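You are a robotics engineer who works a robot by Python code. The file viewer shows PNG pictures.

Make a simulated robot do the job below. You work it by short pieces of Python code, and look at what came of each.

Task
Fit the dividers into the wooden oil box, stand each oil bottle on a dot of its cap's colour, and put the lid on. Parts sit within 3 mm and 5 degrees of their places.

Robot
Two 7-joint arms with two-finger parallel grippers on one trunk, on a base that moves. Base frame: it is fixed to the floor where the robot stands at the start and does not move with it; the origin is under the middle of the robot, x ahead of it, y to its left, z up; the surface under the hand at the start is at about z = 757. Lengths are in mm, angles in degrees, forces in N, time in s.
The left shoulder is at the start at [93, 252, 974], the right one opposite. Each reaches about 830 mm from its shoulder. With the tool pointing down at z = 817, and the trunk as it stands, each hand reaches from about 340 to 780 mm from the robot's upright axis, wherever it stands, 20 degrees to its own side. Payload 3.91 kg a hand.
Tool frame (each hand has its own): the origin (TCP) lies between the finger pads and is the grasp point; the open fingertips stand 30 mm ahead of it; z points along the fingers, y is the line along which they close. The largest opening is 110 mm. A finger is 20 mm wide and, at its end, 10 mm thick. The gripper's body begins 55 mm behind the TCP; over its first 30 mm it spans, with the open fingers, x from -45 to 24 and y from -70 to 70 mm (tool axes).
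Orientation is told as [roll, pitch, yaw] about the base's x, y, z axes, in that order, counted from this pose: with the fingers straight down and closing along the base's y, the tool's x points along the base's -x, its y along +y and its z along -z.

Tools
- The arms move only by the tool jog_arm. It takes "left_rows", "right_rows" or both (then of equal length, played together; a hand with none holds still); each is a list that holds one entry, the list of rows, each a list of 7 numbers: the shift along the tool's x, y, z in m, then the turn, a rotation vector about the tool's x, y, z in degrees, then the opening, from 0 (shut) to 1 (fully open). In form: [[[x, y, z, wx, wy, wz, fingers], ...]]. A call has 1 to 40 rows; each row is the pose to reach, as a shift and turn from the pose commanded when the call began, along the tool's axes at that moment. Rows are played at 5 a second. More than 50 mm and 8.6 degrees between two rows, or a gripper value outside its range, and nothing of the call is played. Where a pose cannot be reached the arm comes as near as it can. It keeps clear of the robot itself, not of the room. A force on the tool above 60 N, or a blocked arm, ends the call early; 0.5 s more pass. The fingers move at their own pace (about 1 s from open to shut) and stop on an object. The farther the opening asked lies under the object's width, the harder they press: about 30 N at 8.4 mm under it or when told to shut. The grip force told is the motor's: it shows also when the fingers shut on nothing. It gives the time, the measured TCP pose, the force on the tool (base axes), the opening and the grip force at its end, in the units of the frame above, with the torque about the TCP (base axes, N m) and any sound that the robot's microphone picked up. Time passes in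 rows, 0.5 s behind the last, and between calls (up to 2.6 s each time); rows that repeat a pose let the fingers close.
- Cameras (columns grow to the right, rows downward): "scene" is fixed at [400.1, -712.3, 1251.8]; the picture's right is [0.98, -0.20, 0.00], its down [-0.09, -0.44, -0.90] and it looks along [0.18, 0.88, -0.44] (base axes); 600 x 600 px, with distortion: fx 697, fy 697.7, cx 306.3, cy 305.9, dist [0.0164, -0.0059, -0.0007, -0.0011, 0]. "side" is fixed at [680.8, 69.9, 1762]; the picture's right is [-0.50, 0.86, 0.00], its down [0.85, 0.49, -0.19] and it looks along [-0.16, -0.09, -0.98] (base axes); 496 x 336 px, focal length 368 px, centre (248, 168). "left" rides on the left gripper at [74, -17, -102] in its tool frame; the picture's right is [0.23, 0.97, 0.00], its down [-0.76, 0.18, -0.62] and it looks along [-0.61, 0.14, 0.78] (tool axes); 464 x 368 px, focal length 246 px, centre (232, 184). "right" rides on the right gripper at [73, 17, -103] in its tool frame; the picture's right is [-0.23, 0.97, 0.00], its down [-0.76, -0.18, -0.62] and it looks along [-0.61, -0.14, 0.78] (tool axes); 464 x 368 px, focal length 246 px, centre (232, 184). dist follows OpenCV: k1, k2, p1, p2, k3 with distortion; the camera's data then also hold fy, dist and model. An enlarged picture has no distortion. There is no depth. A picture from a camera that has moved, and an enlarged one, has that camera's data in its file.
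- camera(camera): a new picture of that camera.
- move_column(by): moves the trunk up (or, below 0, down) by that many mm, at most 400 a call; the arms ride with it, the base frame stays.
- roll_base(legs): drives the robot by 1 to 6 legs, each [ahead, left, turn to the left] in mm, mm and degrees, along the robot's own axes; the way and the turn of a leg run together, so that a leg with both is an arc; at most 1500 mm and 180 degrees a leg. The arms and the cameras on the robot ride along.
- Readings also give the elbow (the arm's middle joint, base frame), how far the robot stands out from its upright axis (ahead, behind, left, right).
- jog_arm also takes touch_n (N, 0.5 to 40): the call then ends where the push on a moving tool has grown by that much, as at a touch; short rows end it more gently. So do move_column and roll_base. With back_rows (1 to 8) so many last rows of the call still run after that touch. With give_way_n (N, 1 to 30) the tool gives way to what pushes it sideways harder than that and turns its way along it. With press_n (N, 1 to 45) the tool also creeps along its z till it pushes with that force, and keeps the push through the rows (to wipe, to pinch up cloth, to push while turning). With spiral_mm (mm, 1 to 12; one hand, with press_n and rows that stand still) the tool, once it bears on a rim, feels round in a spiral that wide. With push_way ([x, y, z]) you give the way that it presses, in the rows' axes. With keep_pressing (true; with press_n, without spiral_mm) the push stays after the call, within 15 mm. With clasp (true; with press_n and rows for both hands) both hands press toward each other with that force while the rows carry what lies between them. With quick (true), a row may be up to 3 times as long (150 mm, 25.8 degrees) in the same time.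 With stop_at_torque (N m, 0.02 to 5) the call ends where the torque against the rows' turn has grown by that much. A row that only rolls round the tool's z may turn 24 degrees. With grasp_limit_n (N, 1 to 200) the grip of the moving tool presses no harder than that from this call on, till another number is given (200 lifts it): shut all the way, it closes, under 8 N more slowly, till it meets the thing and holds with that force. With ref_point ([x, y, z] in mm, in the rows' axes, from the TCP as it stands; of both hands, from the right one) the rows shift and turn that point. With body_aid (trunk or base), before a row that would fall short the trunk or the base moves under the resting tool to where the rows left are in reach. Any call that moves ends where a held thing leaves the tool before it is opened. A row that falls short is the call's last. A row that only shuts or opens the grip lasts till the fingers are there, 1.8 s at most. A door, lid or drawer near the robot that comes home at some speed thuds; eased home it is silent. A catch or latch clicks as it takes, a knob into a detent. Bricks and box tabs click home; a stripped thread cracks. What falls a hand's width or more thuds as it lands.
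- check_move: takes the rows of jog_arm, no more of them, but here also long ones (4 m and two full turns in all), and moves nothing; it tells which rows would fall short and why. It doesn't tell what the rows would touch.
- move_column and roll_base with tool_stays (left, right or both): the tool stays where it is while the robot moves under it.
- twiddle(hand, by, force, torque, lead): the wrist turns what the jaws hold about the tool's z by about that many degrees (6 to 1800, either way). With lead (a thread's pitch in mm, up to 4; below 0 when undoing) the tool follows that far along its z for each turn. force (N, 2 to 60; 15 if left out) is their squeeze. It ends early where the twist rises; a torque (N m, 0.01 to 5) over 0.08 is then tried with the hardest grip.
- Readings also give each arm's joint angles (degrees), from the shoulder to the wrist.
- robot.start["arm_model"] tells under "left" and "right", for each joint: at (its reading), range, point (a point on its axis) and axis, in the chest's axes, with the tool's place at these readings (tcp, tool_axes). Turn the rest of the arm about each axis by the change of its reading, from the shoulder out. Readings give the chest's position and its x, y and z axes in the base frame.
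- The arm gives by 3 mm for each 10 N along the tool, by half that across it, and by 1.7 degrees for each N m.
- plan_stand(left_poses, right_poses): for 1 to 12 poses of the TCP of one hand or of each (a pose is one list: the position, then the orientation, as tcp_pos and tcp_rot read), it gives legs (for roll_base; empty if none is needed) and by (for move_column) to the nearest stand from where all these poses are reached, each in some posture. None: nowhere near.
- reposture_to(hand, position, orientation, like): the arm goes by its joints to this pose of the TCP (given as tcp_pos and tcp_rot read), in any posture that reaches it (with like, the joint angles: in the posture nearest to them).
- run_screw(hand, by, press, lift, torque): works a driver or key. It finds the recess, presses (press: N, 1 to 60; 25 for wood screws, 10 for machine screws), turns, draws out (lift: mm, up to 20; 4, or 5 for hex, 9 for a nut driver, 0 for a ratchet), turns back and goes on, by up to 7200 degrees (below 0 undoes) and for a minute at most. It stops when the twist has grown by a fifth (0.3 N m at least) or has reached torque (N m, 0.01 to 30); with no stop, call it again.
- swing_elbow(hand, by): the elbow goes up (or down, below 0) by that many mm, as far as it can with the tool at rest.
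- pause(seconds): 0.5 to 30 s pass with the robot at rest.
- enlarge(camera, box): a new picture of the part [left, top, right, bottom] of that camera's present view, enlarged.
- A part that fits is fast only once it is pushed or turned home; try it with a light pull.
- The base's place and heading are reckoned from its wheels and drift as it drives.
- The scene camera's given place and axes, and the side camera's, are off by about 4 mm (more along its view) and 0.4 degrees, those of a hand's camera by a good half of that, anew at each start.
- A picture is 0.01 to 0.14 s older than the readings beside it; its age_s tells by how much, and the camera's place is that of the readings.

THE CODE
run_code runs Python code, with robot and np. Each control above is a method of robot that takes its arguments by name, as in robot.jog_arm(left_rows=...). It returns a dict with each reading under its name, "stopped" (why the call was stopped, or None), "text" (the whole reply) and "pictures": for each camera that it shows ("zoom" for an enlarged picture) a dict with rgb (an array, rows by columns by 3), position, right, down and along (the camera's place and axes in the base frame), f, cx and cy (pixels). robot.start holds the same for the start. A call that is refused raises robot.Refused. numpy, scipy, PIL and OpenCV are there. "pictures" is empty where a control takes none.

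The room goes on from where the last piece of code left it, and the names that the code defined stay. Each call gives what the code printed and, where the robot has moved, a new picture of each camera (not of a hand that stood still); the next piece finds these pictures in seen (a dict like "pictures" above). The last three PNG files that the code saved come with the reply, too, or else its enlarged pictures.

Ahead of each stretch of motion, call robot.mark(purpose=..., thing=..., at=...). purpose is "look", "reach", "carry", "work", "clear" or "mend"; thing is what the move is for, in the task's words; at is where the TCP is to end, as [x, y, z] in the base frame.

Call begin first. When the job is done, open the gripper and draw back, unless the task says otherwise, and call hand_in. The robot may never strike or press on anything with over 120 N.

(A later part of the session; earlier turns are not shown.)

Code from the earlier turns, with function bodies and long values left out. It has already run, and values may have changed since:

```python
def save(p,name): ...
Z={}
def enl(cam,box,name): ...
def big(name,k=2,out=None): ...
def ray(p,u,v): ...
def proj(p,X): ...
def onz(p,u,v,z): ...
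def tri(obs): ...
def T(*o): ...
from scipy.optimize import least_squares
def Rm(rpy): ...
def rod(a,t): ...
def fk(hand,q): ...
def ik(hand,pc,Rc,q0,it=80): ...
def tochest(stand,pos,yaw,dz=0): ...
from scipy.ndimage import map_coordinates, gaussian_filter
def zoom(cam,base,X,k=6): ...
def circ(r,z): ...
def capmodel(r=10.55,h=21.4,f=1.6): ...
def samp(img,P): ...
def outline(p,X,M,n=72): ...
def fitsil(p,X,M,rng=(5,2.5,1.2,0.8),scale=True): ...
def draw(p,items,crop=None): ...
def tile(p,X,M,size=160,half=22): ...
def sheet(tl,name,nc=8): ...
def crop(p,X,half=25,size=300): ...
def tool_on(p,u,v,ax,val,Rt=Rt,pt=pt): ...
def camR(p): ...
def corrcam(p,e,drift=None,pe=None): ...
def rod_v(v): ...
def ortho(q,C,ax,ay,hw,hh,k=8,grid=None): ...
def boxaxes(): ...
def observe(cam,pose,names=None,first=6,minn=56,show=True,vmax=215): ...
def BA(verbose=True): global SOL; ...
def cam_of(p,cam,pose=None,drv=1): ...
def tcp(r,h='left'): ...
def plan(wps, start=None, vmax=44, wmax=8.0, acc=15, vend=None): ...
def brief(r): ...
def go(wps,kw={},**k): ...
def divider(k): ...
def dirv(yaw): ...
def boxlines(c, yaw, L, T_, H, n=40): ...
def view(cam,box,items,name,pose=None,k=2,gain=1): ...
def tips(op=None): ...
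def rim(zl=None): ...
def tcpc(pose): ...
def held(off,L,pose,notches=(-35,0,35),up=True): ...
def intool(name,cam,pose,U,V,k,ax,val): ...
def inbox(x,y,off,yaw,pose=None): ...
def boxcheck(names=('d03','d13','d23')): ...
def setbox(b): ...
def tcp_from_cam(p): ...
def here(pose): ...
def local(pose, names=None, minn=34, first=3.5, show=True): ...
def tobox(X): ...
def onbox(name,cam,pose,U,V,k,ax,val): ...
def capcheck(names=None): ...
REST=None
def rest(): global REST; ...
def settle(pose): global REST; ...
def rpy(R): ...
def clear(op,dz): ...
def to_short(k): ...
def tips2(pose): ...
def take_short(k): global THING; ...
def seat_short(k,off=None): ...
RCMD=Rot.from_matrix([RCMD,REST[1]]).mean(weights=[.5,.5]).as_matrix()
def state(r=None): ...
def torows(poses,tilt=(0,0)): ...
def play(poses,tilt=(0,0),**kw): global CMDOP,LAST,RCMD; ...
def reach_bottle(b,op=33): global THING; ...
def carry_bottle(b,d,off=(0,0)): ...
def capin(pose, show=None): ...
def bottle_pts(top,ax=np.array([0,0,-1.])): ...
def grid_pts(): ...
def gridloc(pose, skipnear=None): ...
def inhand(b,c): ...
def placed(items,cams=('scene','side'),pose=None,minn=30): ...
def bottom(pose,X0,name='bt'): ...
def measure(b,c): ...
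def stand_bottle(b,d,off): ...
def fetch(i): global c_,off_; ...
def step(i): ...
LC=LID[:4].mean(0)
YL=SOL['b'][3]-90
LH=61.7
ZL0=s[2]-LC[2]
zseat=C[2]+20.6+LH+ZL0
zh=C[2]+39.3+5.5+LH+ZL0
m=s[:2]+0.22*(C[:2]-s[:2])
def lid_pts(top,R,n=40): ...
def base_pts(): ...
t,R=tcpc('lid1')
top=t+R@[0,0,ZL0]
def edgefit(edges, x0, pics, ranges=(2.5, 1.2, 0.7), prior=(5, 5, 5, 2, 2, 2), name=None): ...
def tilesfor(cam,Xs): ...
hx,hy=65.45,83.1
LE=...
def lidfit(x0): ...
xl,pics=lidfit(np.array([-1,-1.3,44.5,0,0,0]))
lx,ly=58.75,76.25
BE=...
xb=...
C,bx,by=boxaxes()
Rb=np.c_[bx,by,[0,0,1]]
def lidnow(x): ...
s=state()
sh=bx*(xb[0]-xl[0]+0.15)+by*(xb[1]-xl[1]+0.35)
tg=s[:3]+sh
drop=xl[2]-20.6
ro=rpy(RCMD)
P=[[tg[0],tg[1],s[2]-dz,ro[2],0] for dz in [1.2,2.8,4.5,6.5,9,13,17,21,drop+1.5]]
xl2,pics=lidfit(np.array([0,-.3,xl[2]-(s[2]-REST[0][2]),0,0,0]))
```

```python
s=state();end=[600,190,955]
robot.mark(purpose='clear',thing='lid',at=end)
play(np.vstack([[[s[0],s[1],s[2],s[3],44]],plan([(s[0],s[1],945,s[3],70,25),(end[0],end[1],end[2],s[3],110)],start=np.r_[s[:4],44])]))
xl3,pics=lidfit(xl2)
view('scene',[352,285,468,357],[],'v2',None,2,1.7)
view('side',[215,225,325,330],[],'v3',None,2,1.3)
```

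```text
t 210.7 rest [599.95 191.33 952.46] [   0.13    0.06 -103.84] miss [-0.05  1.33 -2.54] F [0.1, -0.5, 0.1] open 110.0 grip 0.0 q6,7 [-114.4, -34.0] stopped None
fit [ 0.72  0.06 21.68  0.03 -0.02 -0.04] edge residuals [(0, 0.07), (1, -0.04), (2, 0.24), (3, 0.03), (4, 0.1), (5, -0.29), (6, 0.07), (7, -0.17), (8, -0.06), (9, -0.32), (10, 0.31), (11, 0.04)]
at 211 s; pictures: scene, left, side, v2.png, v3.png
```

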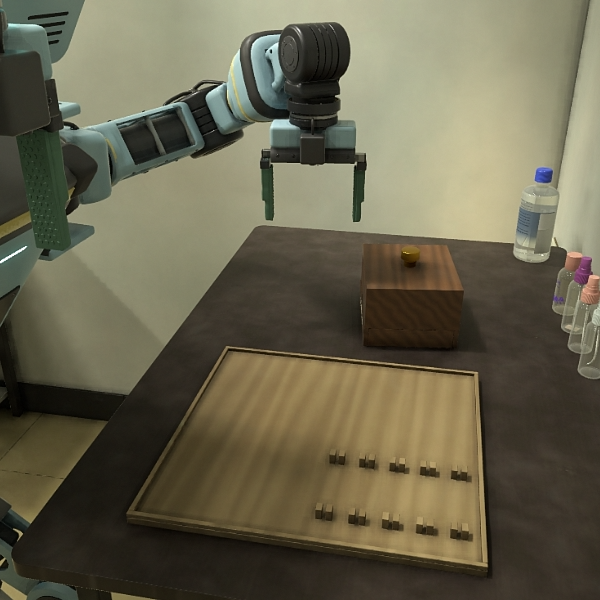

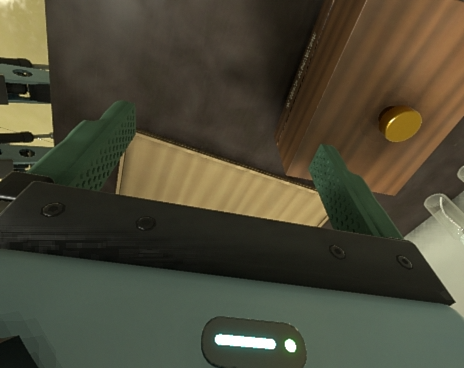

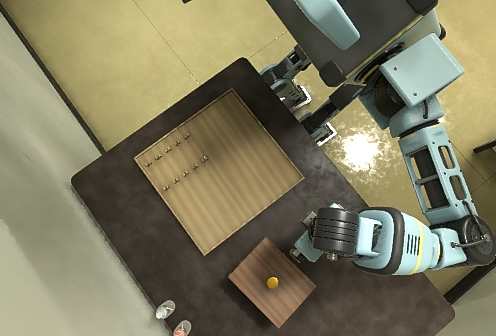

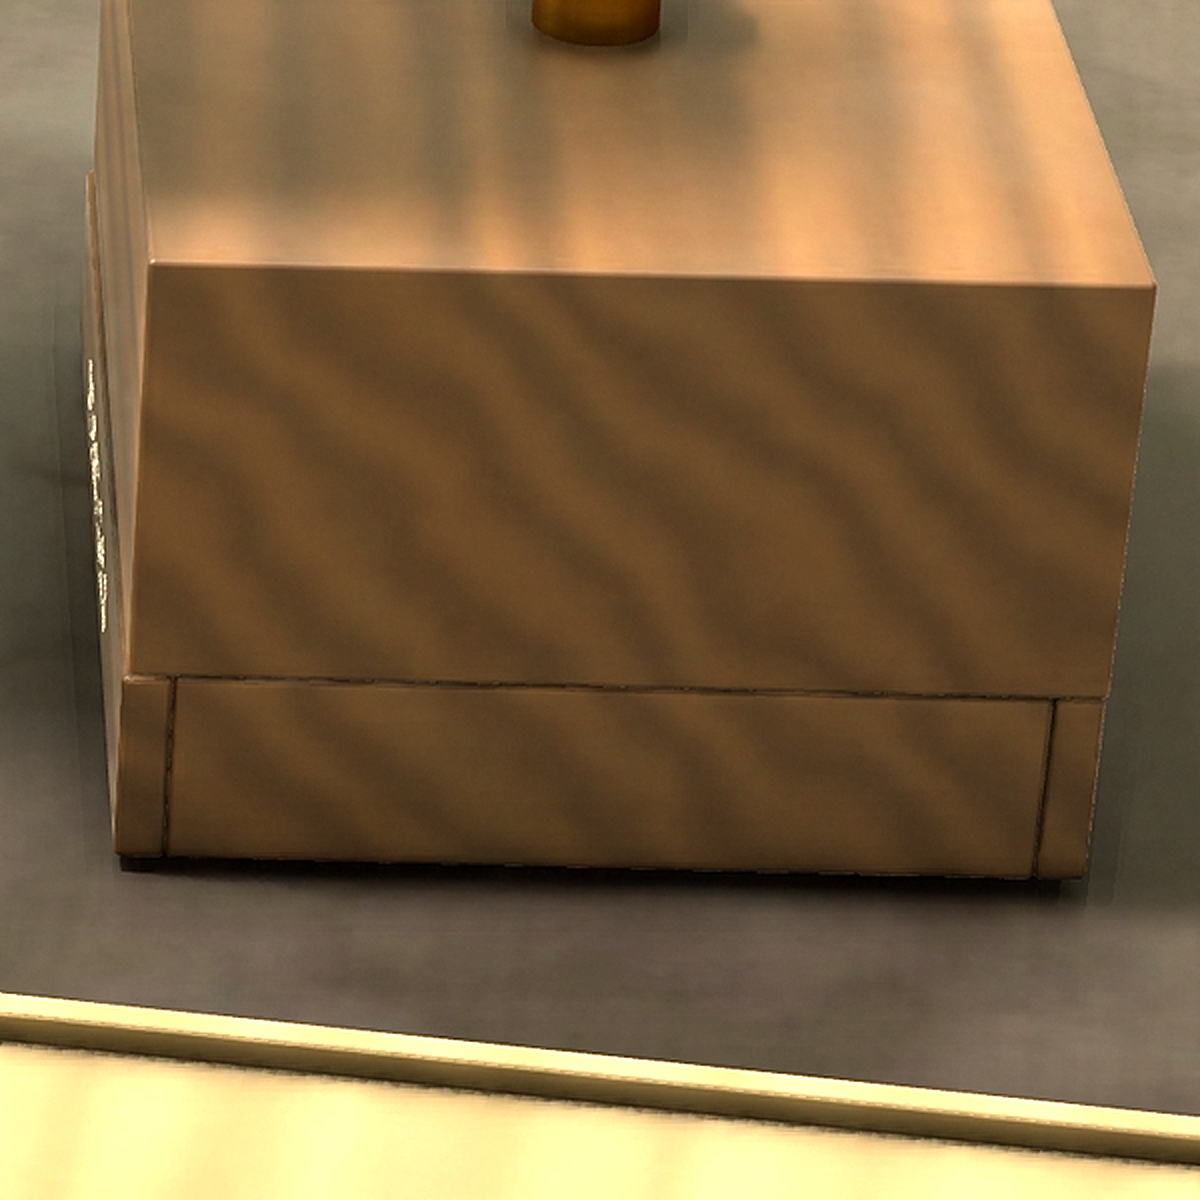

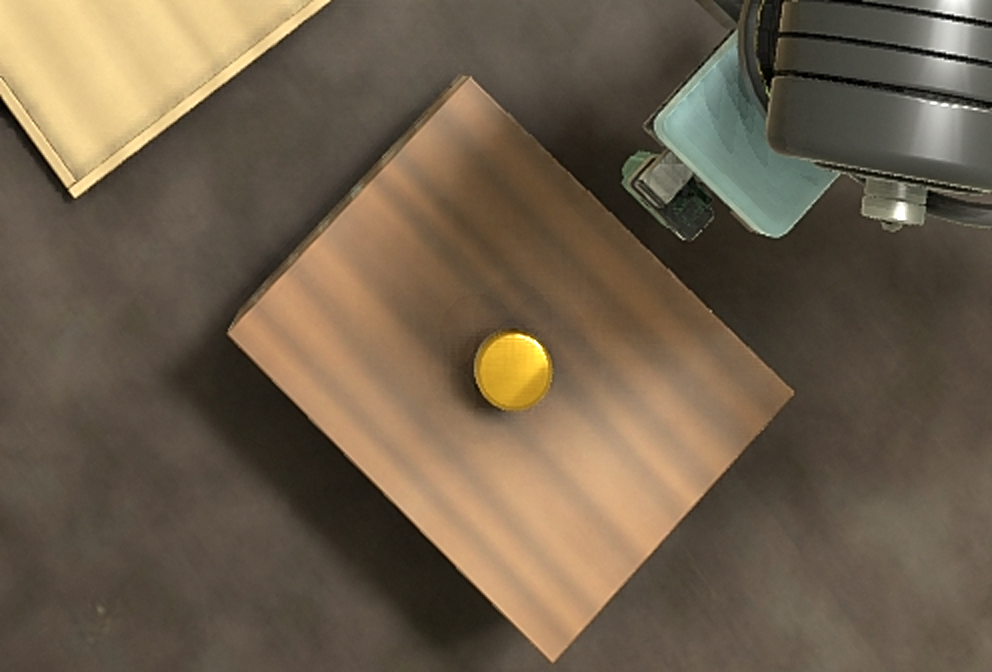

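Request:
hand_in()

```text
Handed in.
```

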